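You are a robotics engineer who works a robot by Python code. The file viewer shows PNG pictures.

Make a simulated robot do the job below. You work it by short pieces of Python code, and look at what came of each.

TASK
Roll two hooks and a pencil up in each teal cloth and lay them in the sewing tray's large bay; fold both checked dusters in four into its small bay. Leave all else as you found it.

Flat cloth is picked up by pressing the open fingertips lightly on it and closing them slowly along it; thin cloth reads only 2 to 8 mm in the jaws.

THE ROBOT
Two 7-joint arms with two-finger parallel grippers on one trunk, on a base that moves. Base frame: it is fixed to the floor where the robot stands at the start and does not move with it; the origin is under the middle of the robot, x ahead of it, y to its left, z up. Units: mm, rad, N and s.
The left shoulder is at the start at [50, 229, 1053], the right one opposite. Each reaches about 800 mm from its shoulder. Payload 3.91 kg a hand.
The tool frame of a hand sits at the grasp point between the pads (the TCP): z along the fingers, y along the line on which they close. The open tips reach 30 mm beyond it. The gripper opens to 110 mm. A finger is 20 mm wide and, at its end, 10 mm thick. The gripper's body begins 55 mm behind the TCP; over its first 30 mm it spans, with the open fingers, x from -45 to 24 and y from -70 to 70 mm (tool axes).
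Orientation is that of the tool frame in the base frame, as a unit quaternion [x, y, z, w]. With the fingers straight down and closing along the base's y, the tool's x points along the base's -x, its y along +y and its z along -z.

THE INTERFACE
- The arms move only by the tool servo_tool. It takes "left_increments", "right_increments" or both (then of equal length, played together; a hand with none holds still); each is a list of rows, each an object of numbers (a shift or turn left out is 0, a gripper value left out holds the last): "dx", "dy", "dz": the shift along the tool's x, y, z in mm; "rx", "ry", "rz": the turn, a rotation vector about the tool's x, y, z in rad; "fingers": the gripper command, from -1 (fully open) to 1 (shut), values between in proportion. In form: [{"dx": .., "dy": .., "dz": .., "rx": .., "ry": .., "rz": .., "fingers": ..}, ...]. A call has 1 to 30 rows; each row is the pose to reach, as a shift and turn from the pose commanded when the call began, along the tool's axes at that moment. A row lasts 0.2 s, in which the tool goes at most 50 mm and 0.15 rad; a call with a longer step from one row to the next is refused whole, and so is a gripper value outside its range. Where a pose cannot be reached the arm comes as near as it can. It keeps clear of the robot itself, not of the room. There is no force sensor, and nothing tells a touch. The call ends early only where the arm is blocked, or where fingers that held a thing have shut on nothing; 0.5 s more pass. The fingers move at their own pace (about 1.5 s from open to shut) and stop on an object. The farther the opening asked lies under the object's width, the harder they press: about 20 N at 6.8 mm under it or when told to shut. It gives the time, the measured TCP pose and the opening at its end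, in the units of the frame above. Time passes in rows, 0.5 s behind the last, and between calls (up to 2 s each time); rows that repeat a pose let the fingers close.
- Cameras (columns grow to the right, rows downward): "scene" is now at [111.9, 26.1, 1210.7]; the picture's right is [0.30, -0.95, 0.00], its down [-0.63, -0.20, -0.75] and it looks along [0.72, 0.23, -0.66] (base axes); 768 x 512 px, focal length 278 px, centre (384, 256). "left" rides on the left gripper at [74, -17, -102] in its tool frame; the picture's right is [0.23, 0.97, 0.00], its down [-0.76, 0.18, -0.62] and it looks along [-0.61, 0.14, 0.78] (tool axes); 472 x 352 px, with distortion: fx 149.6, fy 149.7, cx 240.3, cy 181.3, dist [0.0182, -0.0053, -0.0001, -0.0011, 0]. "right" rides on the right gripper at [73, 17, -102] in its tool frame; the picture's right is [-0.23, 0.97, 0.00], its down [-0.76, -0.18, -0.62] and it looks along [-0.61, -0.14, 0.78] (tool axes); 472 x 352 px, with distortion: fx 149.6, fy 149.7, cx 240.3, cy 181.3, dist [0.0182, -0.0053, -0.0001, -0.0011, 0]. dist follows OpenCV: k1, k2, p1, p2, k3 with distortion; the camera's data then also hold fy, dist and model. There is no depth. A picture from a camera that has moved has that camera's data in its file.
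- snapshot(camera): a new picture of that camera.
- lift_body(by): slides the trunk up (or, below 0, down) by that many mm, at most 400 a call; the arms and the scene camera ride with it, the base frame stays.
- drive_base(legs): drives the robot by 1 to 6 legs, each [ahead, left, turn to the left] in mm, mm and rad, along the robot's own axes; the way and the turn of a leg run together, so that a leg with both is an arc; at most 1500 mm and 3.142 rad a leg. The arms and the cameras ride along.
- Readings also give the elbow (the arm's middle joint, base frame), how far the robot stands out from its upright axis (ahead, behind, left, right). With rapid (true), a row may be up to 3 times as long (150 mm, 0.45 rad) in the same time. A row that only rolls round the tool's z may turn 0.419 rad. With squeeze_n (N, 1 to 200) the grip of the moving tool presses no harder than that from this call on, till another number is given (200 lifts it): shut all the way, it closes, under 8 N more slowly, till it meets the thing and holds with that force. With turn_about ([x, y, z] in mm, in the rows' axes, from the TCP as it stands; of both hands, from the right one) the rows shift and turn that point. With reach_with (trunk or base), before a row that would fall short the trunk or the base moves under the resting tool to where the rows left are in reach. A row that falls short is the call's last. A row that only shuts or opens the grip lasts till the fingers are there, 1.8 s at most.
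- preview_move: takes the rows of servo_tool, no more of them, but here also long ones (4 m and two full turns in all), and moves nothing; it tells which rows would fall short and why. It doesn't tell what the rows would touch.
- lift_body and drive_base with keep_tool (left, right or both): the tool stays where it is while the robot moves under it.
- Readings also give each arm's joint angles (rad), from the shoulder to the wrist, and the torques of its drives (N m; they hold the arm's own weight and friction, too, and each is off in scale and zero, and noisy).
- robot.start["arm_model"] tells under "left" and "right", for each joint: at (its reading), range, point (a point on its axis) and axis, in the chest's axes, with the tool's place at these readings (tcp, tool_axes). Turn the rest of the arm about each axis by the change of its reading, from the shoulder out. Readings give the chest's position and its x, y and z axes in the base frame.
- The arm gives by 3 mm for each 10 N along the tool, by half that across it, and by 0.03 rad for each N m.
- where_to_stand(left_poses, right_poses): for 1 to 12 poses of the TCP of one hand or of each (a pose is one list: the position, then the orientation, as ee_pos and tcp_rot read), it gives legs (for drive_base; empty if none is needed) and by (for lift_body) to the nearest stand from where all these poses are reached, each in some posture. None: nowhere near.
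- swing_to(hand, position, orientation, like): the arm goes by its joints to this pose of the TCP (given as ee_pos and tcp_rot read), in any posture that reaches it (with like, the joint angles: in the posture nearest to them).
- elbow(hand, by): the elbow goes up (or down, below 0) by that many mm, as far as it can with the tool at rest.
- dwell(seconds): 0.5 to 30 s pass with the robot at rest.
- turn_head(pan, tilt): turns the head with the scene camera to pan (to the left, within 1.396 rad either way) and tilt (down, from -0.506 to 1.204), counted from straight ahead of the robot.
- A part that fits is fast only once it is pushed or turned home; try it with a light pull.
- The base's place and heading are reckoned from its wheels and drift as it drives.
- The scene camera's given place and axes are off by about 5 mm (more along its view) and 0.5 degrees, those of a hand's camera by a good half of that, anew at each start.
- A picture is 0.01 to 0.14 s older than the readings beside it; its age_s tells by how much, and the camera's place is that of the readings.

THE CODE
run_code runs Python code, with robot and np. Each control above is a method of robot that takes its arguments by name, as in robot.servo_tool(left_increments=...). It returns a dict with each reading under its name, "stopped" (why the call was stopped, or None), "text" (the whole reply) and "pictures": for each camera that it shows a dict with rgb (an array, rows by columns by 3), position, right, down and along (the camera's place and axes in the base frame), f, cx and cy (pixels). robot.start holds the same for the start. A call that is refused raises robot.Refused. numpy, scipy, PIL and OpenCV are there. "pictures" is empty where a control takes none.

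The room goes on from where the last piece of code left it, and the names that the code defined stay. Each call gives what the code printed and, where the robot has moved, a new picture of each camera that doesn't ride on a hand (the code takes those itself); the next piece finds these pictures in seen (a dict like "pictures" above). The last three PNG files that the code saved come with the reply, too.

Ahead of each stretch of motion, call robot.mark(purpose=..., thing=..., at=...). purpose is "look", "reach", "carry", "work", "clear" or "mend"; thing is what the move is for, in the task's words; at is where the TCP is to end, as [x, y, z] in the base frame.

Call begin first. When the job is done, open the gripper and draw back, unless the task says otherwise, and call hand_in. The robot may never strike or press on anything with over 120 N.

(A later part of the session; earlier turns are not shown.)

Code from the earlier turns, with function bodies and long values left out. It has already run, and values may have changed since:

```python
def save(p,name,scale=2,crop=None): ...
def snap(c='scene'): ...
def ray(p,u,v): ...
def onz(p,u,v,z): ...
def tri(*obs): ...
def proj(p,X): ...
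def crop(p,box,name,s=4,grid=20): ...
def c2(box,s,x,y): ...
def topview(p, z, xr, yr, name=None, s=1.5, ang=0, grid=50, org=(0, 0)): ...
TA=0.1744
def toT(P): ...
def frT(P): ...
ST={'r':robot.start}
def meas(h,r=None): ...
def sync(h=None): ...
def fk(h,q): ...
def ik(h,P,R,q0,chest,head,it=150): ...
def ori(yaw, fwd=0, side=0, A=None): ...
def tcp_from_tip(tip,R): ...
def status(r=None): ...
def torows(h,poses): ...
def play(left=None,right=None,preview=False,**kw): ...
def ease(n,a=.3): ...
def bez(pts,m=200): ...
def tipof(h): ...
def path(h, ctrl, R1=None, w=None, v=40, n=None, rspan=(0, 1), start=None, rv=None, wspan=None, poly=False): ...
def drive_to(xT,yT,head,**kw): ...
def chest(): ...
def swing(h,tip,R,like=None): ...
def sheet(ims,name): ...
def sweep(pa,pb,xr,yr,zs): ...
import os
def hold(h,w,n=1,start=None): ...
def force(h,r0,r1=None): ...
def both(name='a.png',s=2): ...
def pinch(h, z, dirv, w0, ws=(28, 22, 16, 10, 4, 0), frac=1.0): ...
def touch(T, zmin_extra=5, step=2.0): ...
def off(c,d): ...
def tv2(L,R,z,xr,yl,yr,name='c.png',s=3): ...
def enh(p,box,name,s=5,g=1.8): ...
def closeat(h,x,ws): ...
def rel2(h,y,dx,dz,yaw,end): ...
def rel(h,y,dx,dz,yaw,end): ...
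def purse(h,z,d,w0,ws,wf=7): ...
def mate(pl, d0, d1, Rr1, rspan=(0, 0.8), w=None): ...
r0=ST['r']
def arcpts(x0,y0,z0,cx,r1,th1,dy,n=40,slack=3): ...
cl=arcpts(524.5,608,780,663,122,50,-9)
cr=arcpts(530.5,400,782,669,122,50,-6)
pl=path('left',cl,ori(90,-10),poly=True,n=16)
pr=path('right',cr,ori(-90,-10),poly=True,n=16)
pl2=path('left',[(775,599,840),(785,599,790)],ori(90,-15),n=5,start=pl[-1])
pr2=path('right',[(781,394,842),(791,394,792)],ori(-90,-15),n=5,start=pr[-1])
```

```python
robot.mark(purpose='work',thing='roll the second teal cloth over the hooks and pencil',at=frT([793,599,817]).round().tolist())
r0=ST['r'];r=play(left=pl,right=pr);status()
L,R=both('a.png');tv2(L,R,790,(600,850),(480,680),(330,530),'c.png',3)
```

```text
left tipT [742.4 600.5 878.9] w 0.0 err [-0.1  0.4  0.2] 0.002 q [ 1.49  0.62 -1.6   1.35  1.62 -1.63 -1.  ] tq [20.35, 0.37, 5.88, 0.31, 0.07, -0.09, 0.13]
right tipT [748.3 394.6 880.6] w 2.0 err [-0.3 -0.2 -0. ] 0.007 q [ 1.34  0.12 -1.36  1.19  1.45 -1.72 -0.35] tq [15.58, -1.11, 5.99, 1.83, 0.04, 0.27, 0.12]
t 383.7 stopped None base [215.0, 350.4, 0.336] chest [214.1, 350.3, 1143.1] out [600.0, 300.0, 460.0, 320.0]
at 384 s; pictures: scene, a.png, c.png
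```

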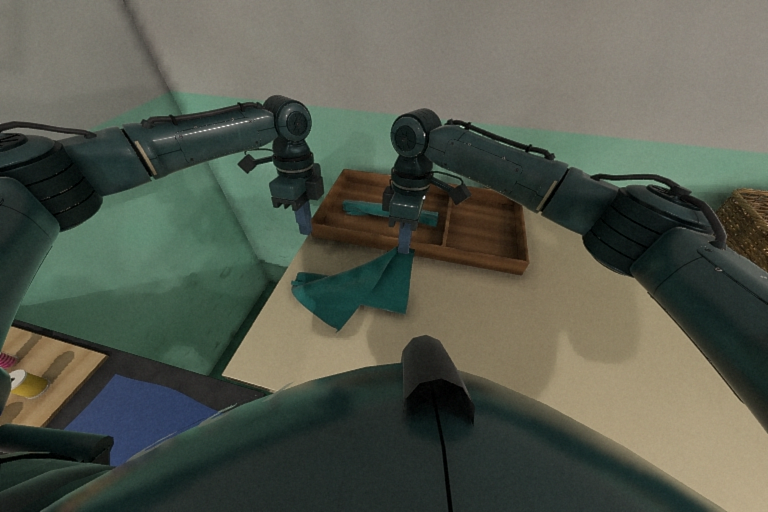

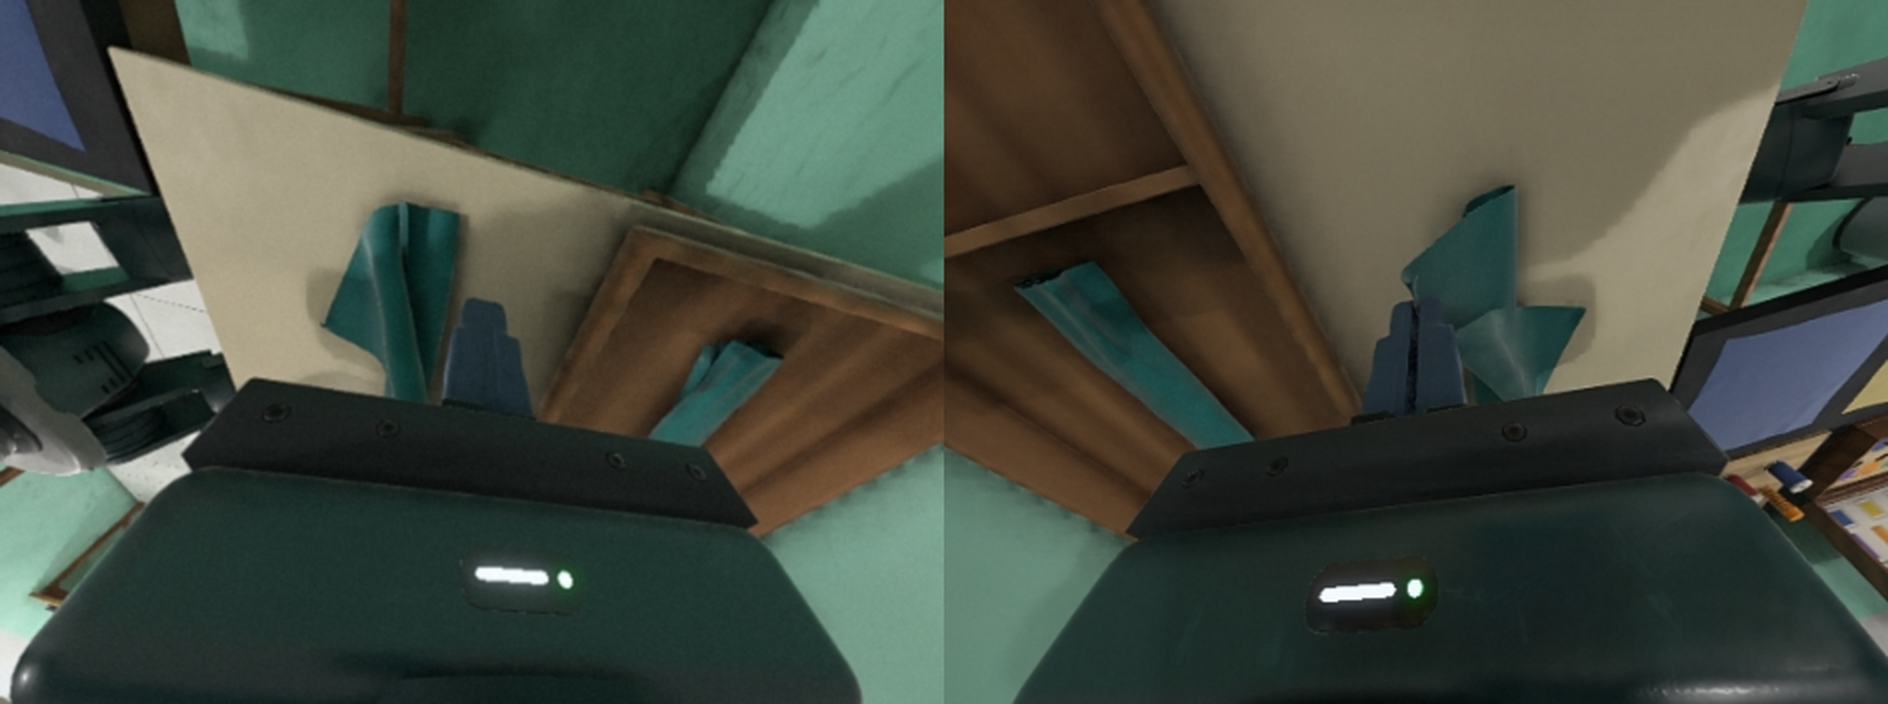

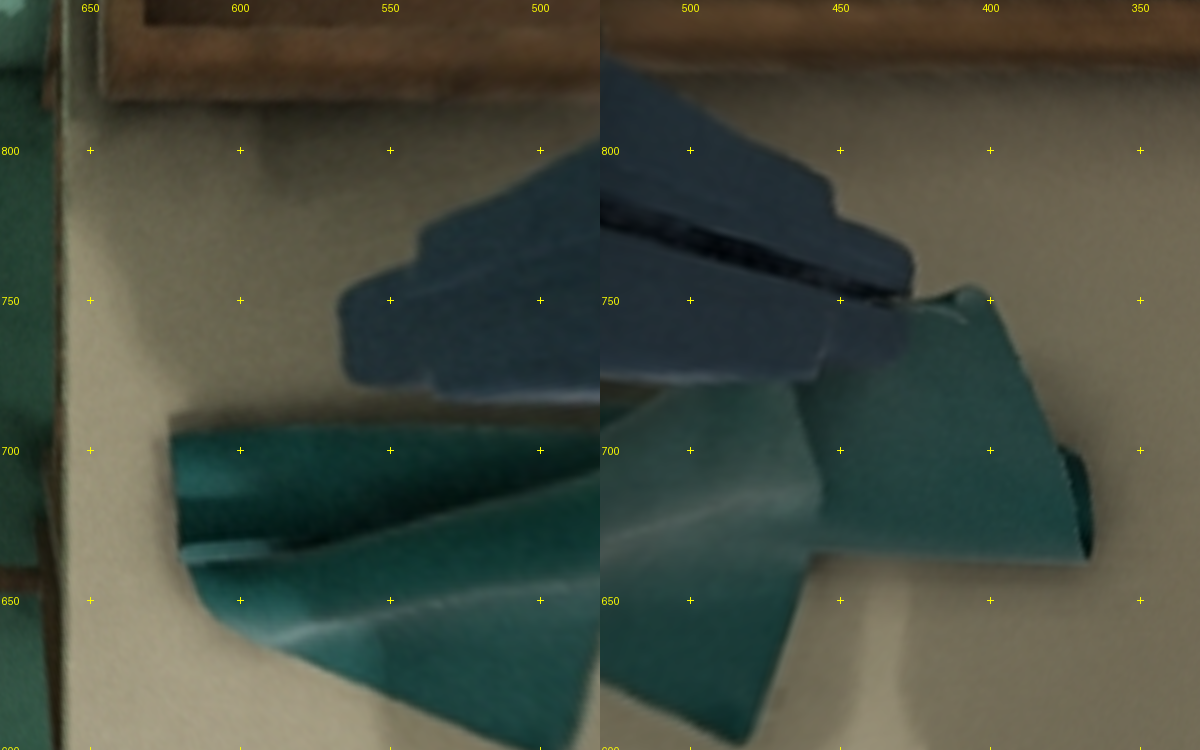

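```python
S=snap('scene');enh(S,(270,220,440,350),'s.png',8,1.6)
enh(L,(130,80,260,210),'l.png',7,1.6);enh(R,(210,70,340,210),'r.png',7,1.6);sheet(['l.png','r.png'],'a.png');os.remove('l.png');os.remove('r.png')
topview(L,786,(520,780),(380,680),'c1.png',3,ang=TA);topview(R,788,(520,780),(330,630),'c2.png',3,ang=TA);sheet(['c1.png','c2.png'],'c.png');os.remove('c1.png');os.remove('c2.png')
```

```text
at 385 s; pictures: s.png, a.png, c.png
```

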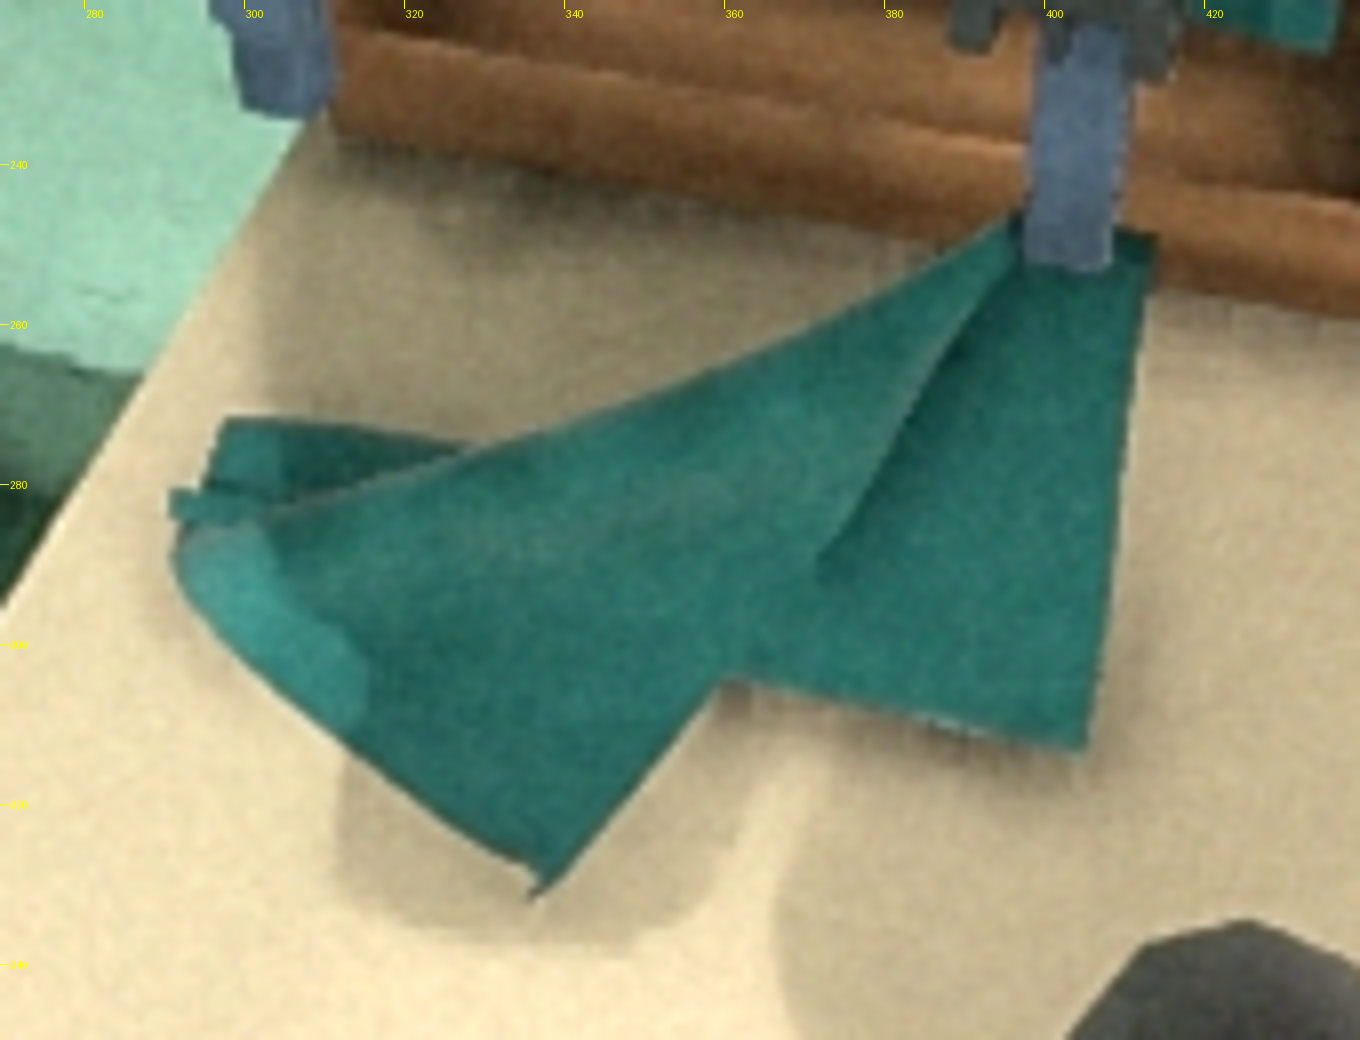

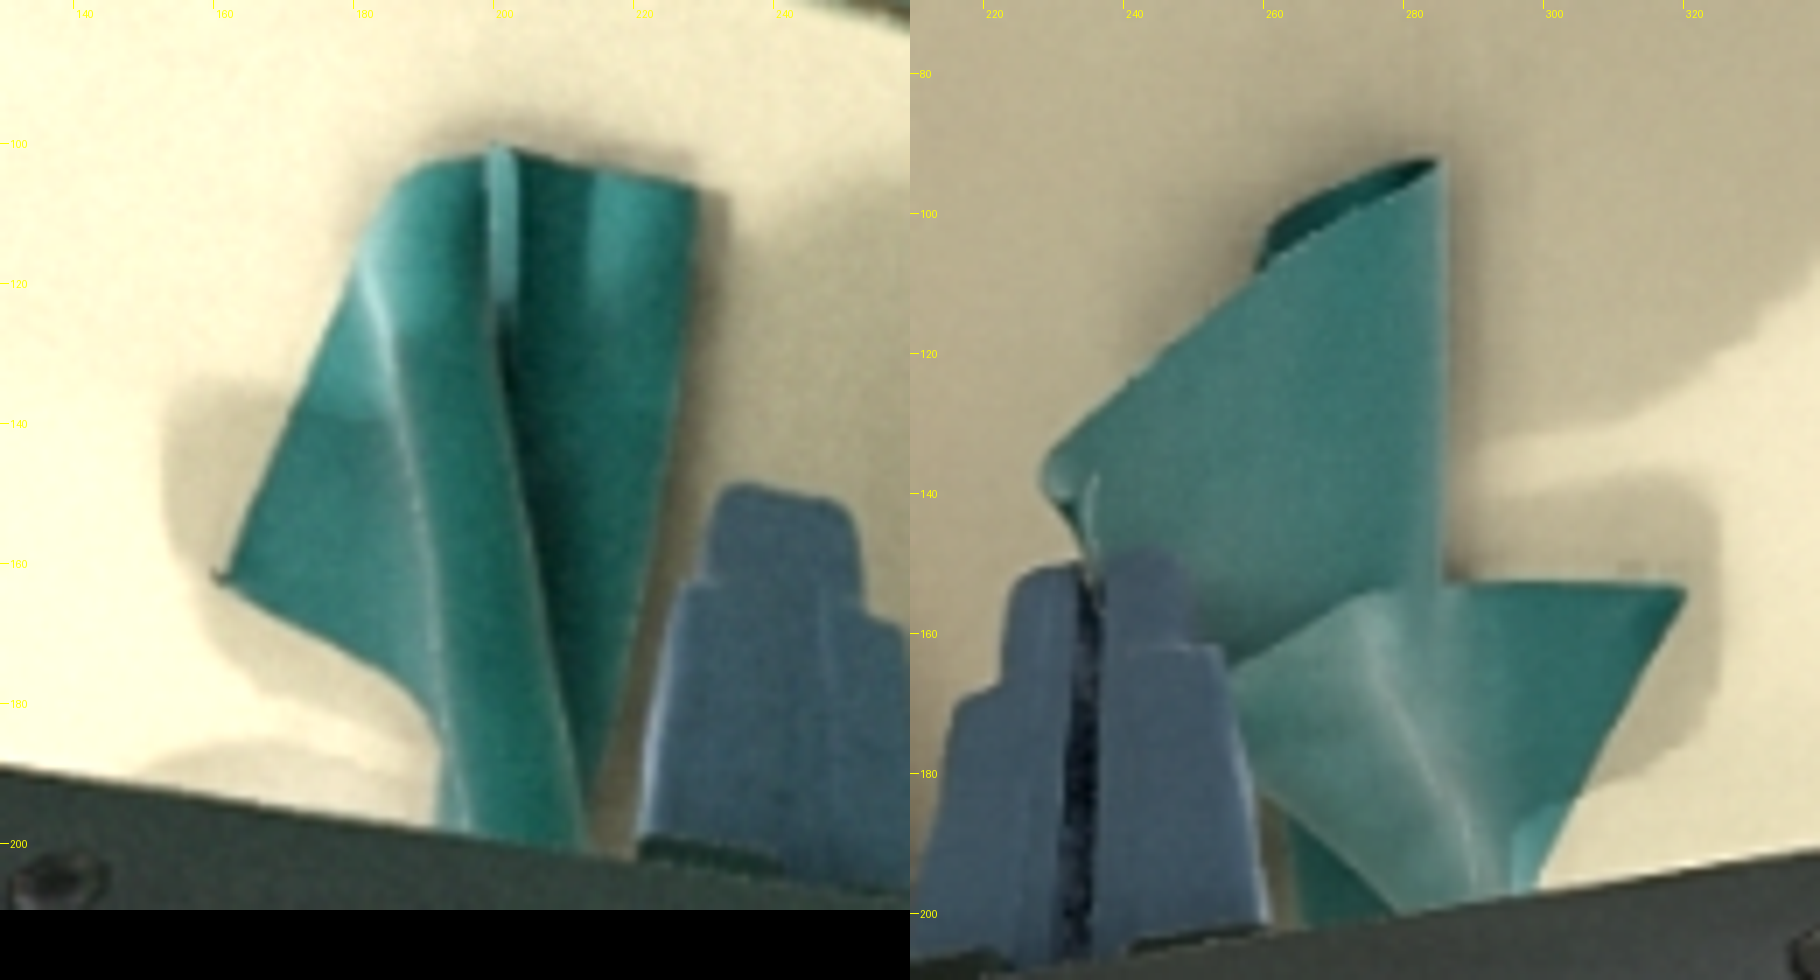

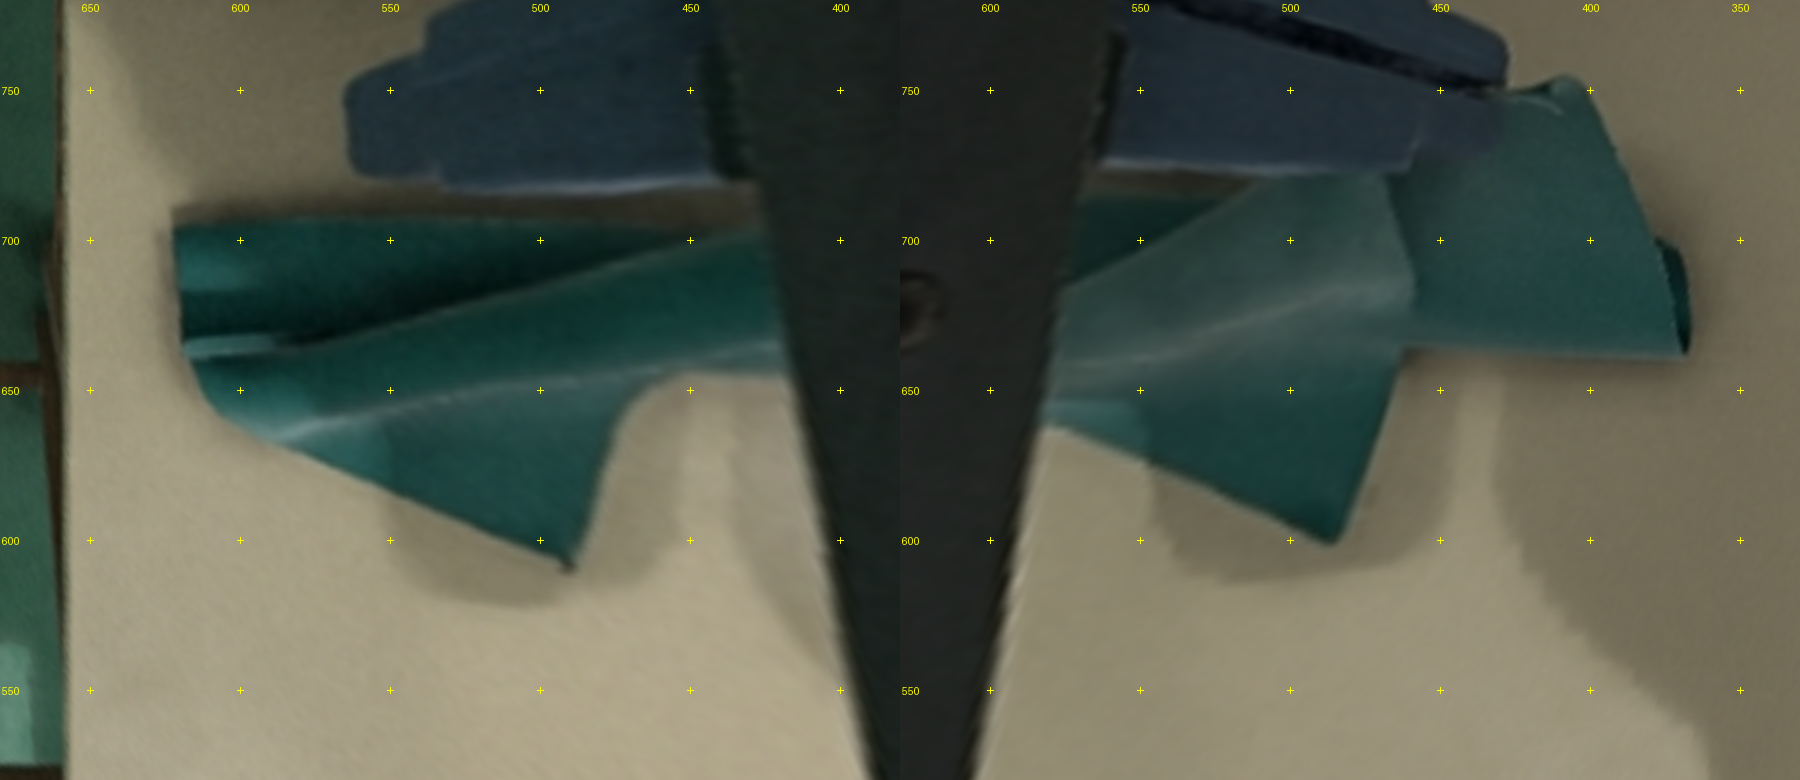

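```python
def T3(*a):
    o=tri(*a);return o
print('corner',tri((S,336.5,330.5),(L,161.5,162.5)),tri((S,336.5,330.5),(R,320,154)))
for nm,(p,u,v) in dict(cornerL=(L,162,162.5),e1=(L,175,169.5),e2=(L,186,175.5),e3=(L,192,183),s1=(L,171,139),s2=(L,180,116)).items(): print(nm,toT(onz(p,u,v,786)).round(1))
for nm,(p,u,v) in dict(cornerR=(R,320,154),e1=(R,302,153),e2=(R,286,153)).items(): print(nm,toT(onz(p,u,v,788)).round(1))
for nm,(p,u,v) in dict(cornerS=(S,336.5,330.5),e1=(S,348,318),e2=(S,360,304)).items(): print(nm,toT(onz(p,u,v,790)).round(1))
for yaw in (160,140,115):
    pl=path('left',[(660,600,885),(615,520,860),(612,490,830)],ori(yaw,0),w=34)
    pl+=path('left',[(612,484,780)],start=pl[-1],n=3)
    print(yaw,len(pl));play(left=pl,preview=True)
```

```text
corner (array([500.2, 583.7, 785.7]), [2.7, 2.7]) (array([503.2, 583.3, 784.2]), [0.5, 0.5])
cornerL [593.4 490.8 786. ]
e1 [619.  483.1 786. ]
e2 [641.5 476.1 786. ]
e3 [654.3 461.  786. ]
s1 [614.7 546.  786. ]
s2 [631.7 589.  786. ]
cornerR [599.4 485.  788. ]
e1 [634.3 471.7 788. ]
e2 [663.8 462.2 788. ]
cornerS [594.1 484.9 790. ]
e1 [625.2 472.4 790. ]
e2 [662.2 459.2 790. ]
160 14
every row is in reach
140 11
every row is in reach
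115 10
every row is in reach
at 385 s; pictures: scene
```

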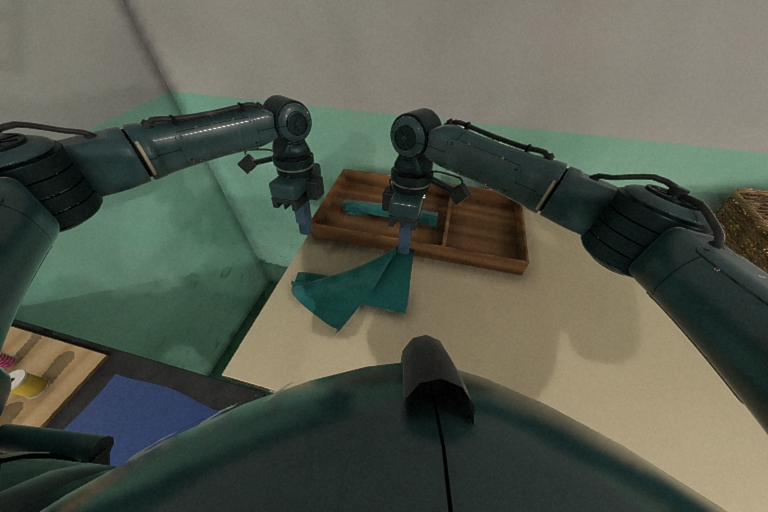

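```python
status()
robot.mark(purpose='mend',thing='loose corner of the second teal cloth',at=frT([615,487,808]).round().tolist())
pl=path('left',[(660,595,890),(612,510,870),(614,487,808)],ori(163,0),w=32,rspan=(0,.9),wspan=(0,.5))
r=play(left=pl);status()
L,R=both('a.png');topview(L,786,(540,720),(420,600),'c.png',5,ang=TA,grid=20)
```

```text
left tipT [742.4 600.5 878.9] w 0.0 err [-0.1  0.4  0.2] 0.002 q [ 1.49  0.62 -1.6   1.35  1.62 -1.63 -1.  ] tq [20.35, 0.37, 5.88, 0.31, 0.07, -0.09, 0.13]
right tipT [748.3 394.6 880.6] w 2.0 err [-0.3 -0.2 -0. ] 0.007 q [ 1.34  0.12 -1.36  1.19  1.45 -1.72 -0.35] tq [15.58, -1.11, 5.99, 1.83, 0.04, 0.27, 0.12]
t 383.7 stopped None base [215.0, 350.4, 0.336] chest [214.1, 350.3, 1143.1] out [600.0, 300.0, 460.0, 320.0]
left tipT [613.9 486.7 808.2] w 32.0 err [-0.1 -0.2  0.2] 0.004 q [ 1.34  0.69 -1.7   2.04  1.28 -1.41  0.94] tq [14.7, 0.71, 5.52, 2.81, -0.06, 0.17, 0.12]
right tipT [748.1 394.6 880.7] w 2.0 err [-0.2 -0.1 -0. ] 0.004 q [ 1.34  0.11 -1.35  1.18  1.45 -1.72 -0.36] tq [15.87, -1.14, 5.62, 1.64, 0.14, 0.22, 0.01]
t 387.5 stopped None base [215.0, 350.5, 0.336] chest [214.5, 350.5, 1142.8] out [570.0, 300.0, 470.0, 310.0]
at 388 s; pictures: scene, a.png, c.png
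```

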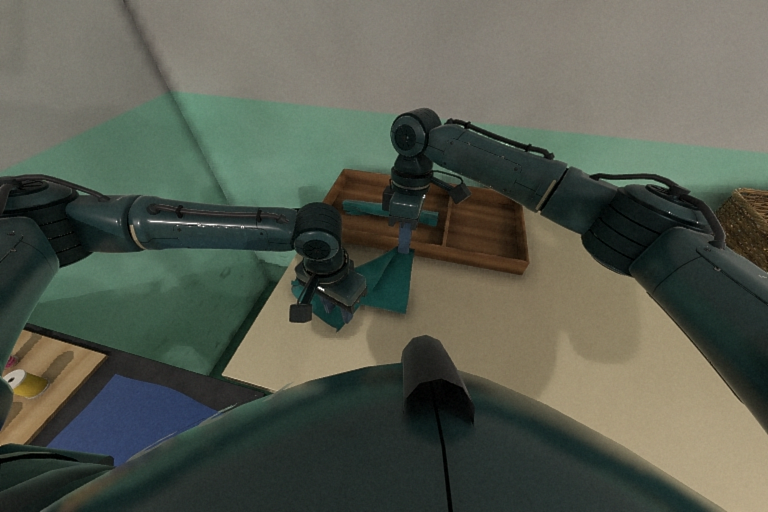

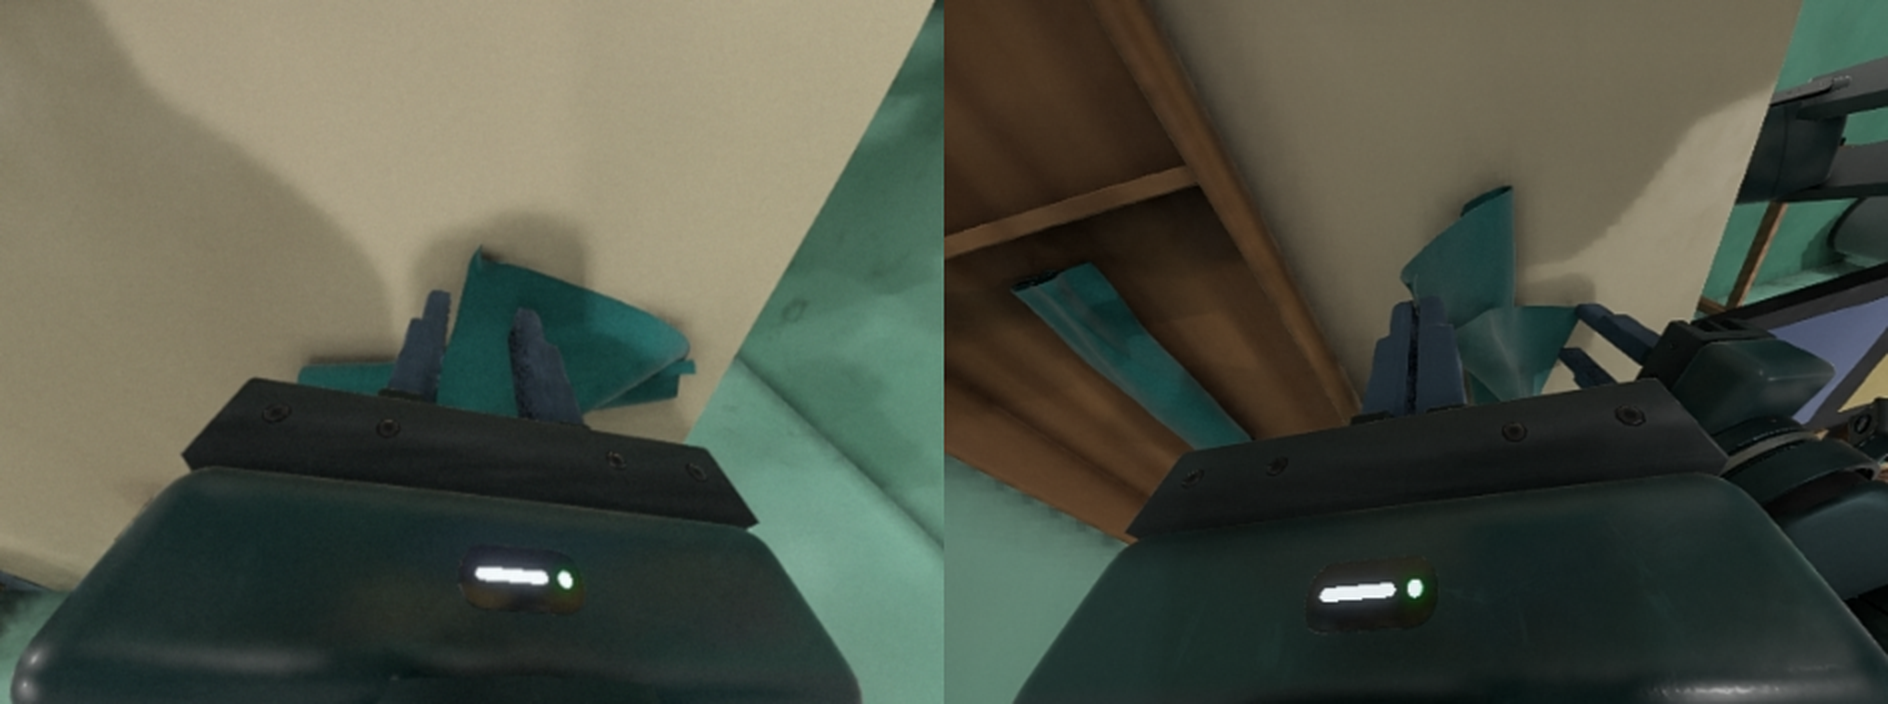

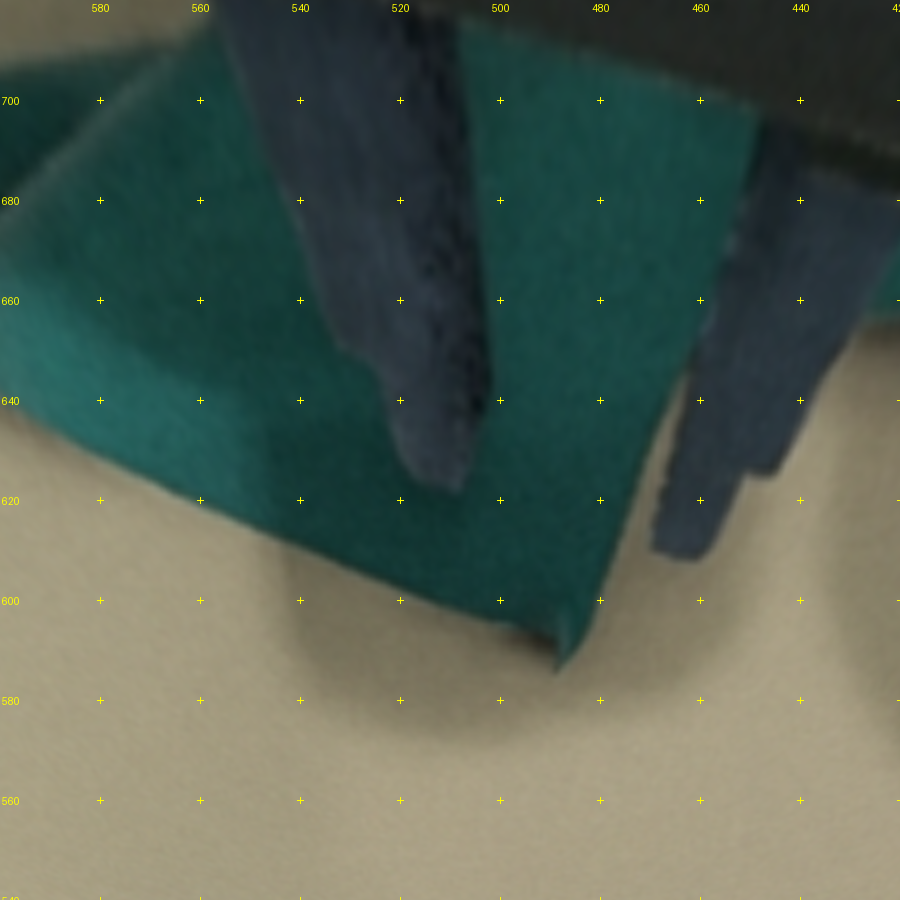

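```python
status()
r0=ST['r']
r=play(left=path('left',[(612.3,481.5,795),(612.3,481.5,778.3)],n=3));status();print(force('left',r0))
L,R=both('a.png');topview(L,786,(540,720),(420,600),'c.png',5,ang=TA,grid=20)
```

```text
left tipT [613.9 486.7 808.2] w 32.0 err [-0.1 -0.2  0.2] 0.004 q [ 1.34  0.69 -1.7   2.04  1.28 -1.41  0.94] tq [14.7, 0.71, 5.52, 2.81, -0.06, 0.17, 0.12]
right tipT [748.1 394.6 880.7] w 2.0 err [-0.2 -0.1 -0. ] 0.004 q [ 1.34  0.11 -1.35  1.18  1.45 -1.72 -0.36] tq [15.87, -1.14, 5.62, 1.64, 0.14, 0.22, 0.01]
t 387.5 stopped None base [215.0, 350.5, 0.336] chest [214.5, 350.5, 1142.8] out [570.0, 300.0, 470.0, 310.0]
left tipT [612.5 481.8 780. ] w 32.2 err [0.1 0.3 1.7] 0.003 q [ 1.28  0.66 -1.73  2.    1.21 -1.37  0.95] tq [13.46, -0.74, 4.12, 1.73, 0.01, 0.28, 0.17]
right tipT [748.  394.6 880.9] w 2.0 err [-0.3 -0.1  0.2] 0.004 q [ 1.34  0.11 -1.35  1.18  1.45 -1.72 -0.36] tq [15.26, -2.07, 5.56, 1.56, 0.18, 0.24, 0.01]
t 388.8 stopped None base [215.0, 350.5, 0.336] chest [214.3, 350.5, 1142.9] out [570.0, 300.0, 460.0, 310.0]
[-0.  -0.8 -5.5]
at 389 s; pictures: scene, a.png, c.png
```

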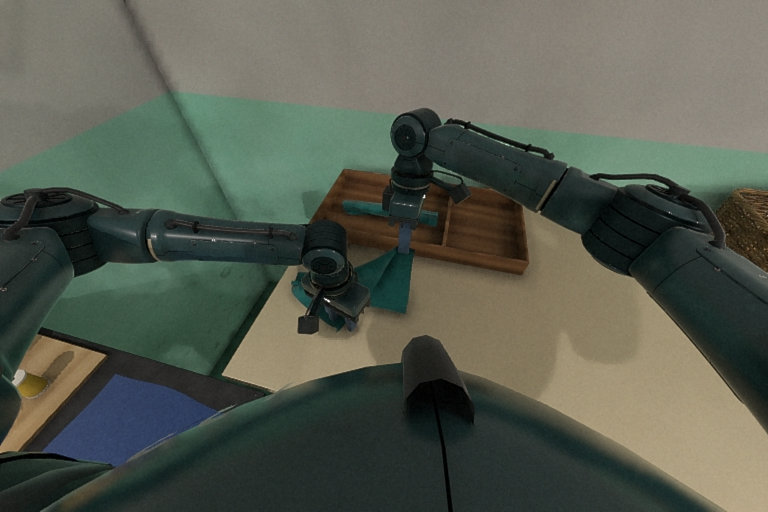

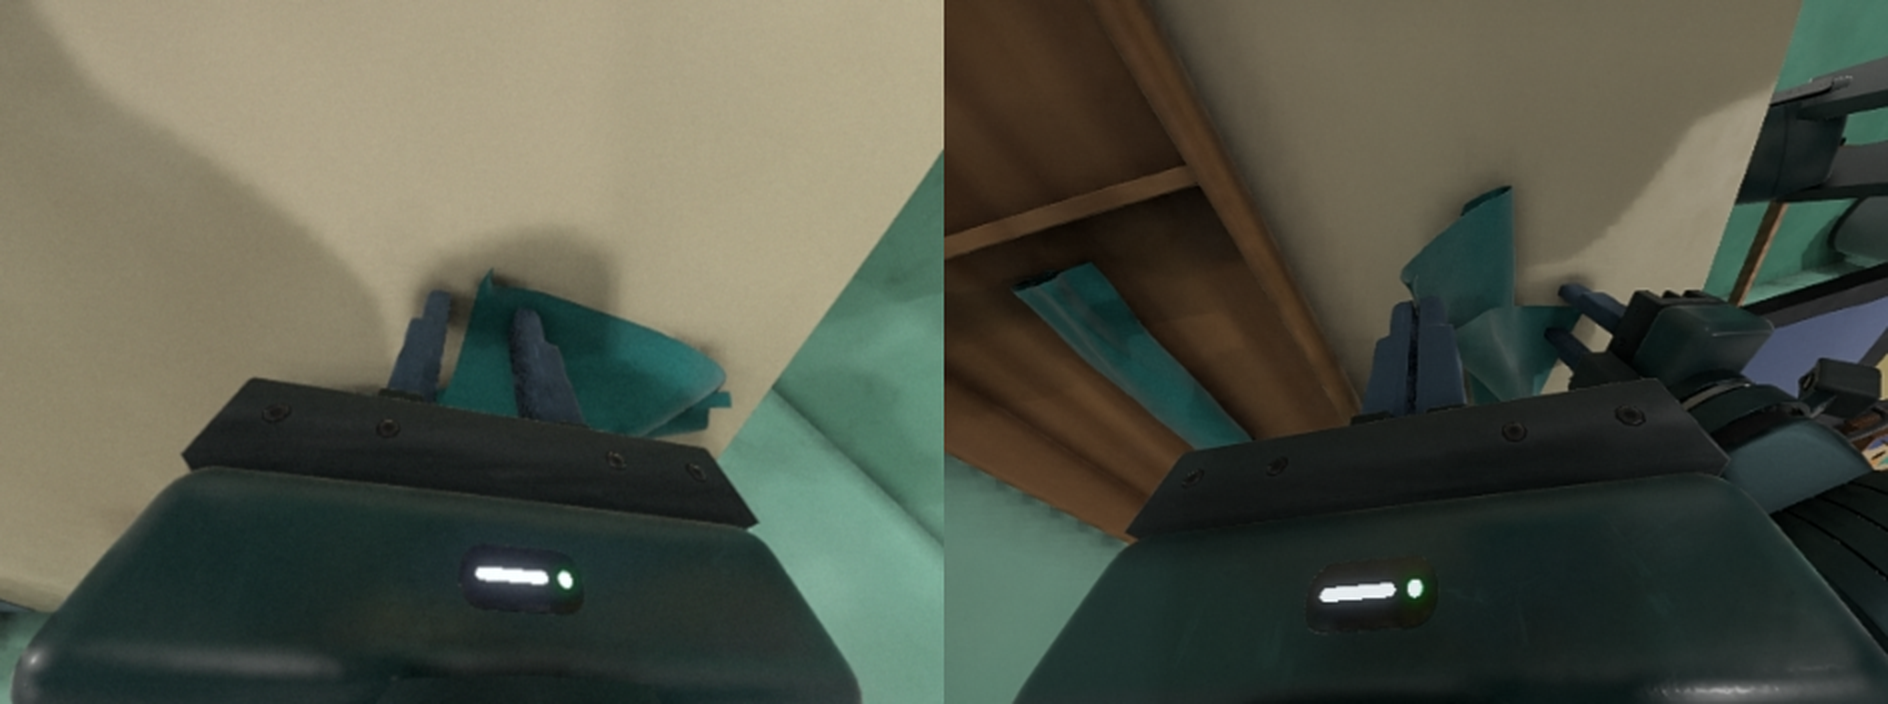

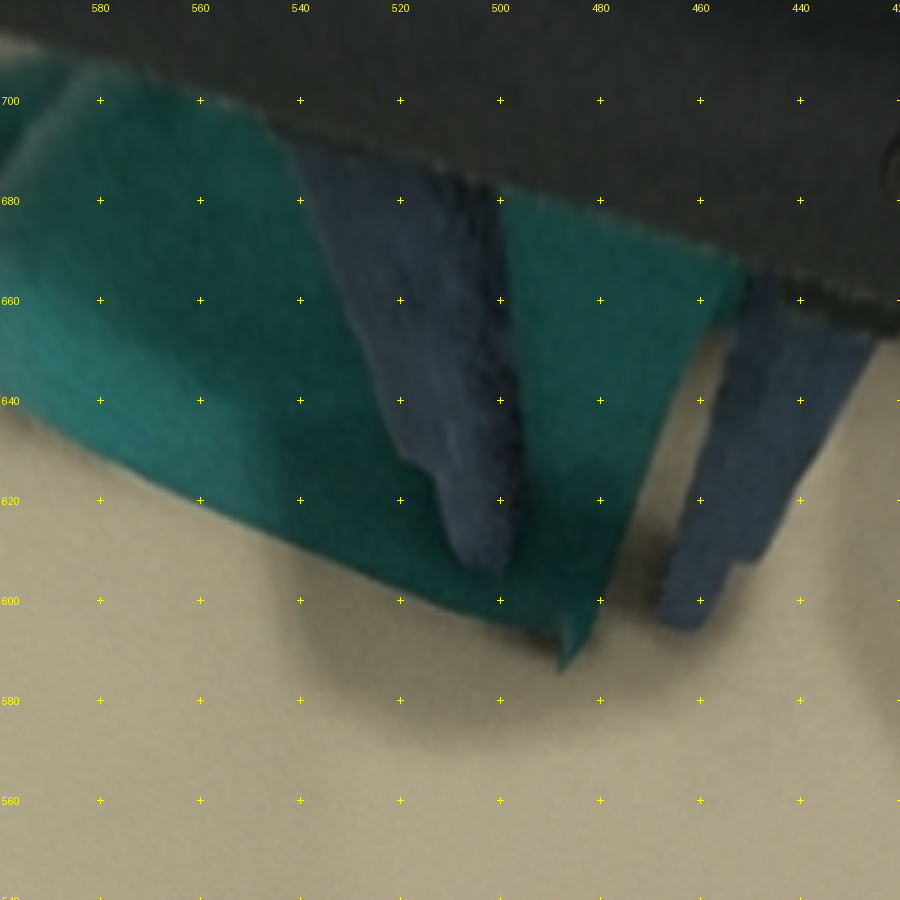

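```python
nn=(np.cos(np.radians(73)),np.sin(np.radians(73)),0)
r=play(left=pinch('left',778.2,nn,32,ws=(26,20,14,8,3,0)));status()
L,R=both('a.png');enh(L,(200,110,300,210),'l.png',8,2.0)
```

```text
left tipT [616.7 494.9 780.1] w 2.0 err [ 0.1 -0.5  1.9] 0.004 q [ 1.28  0.69 -1.72  2.    1.22 -1.36  0.9 ] tq [12.94, 1.41, 4.01, 1.46, -0.02, -0.1, 0.12]
right tipT [748.  394.4 880.9] w 2.0 err [-0.4 -0.3  0.2] 0.004 q [ 1.34  0.11 -1.35  1.18  1.45 -1.72 -0.36] tq [16.16, -1.78, 5.51, 1.77, 0.11, 0.22, 0.05]
t 390.8 stopped None base [215.0, 350.5, 0.336] chest [214.3, 350.3, 1142.8] out [570.0, 300.0, 470.0, 310.0]
at 391 s; pictures: scene, a.png, l.png
```

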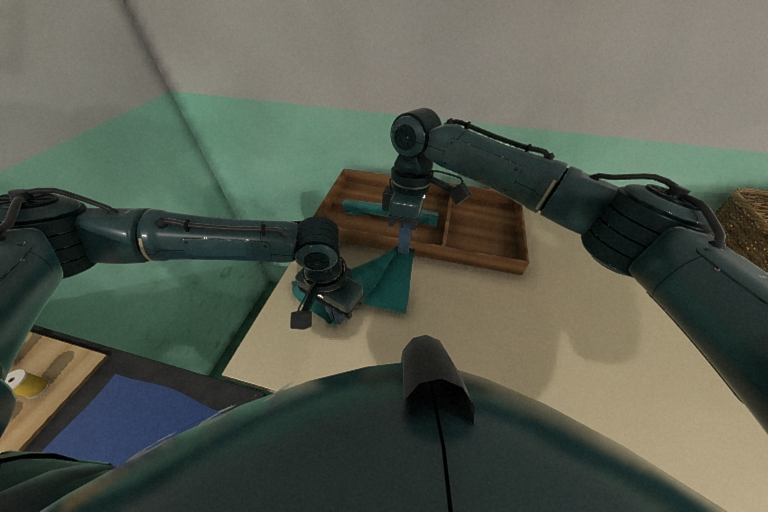

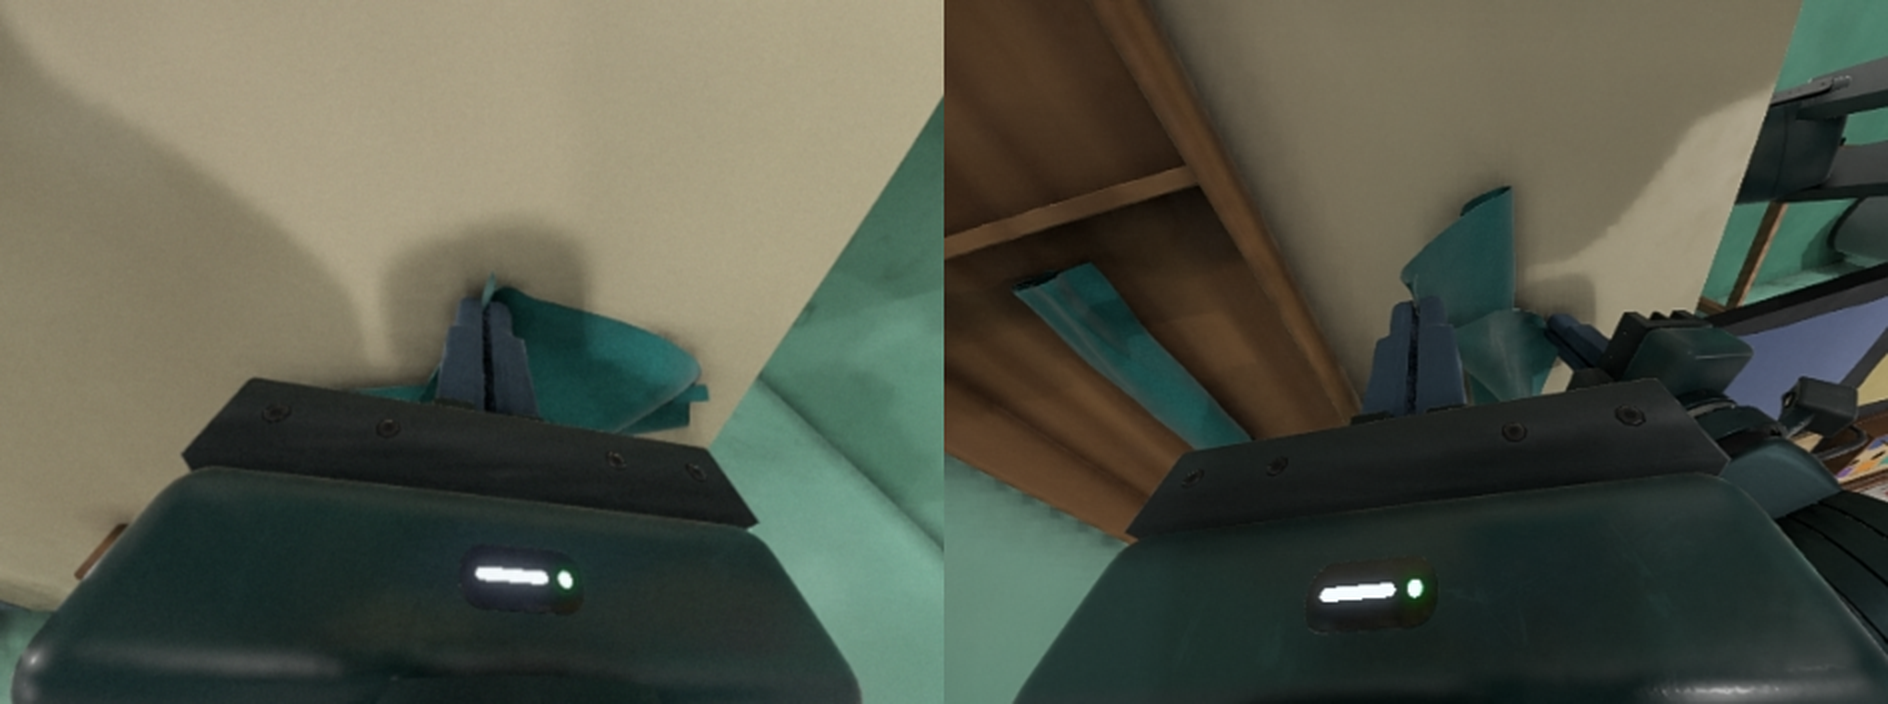

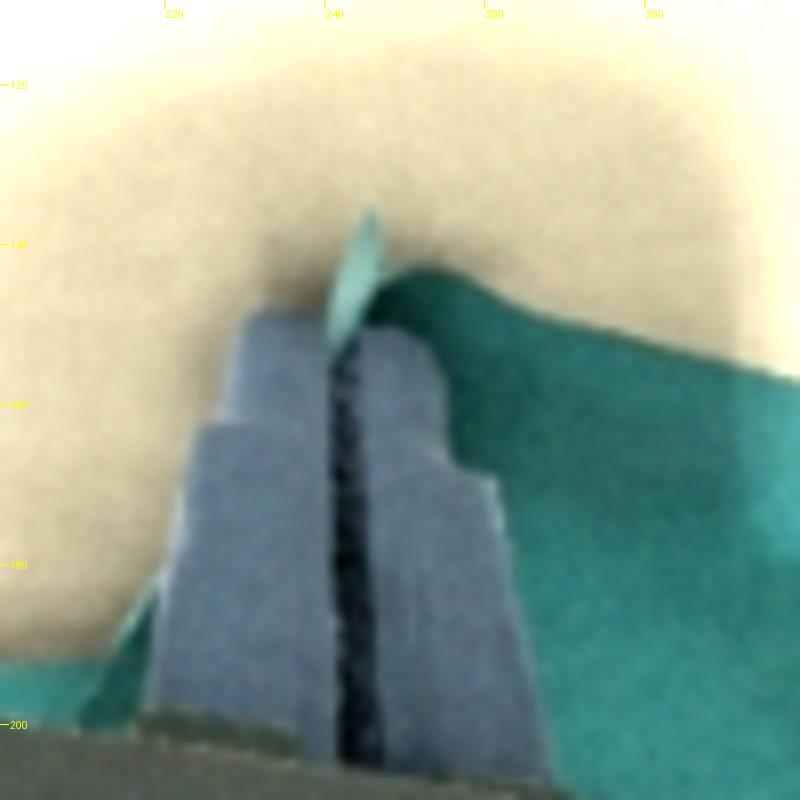

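```python
robot.mark(purpose='mend',thing='bring the loose corner of the second teal cloth back over the tools',at=frT([746,597,907]).round().tolist())
pl=path('left',[(615,497,850),(655,580,905),(740,597,877)],ori(90,-10),n=16,rspan=(.1,.95))
r=play(left=pl);status()
L,R=both('a.png');tv2(L,R,790,(600,850),(480,680),(330,530),'c.png',3)
```

```text
left tipT [740.  597.3 876.9] w 2.0 err [ 0.   0.2 -0.1] 0.002 q [ 1.5   0.62 -1.62  1.36  1.63 -1.62 -0.99] tq [19.88, 0.15, 5.73, 0.8, 0.01, -0.07, 0.12]
right tipT [748.2 394.7 880.8] w 2.0 err [-0.2 -0.   0.1] 0.004 q [ 1.34  0.11 -1.35  1.18  1.45 -1.72 -0.36] tq [15.71, -1.63, 5.91, 1.36, 0.14, 0.23, 0.03]
t 394.4 stopped None base [215.0, 350.5, 0.336] chest [214.5, 350.6, 1142.5] out [600.0, 300.0, 460.0, 310.0]
at 395 s; pictures: scene, a.png, c.png
```

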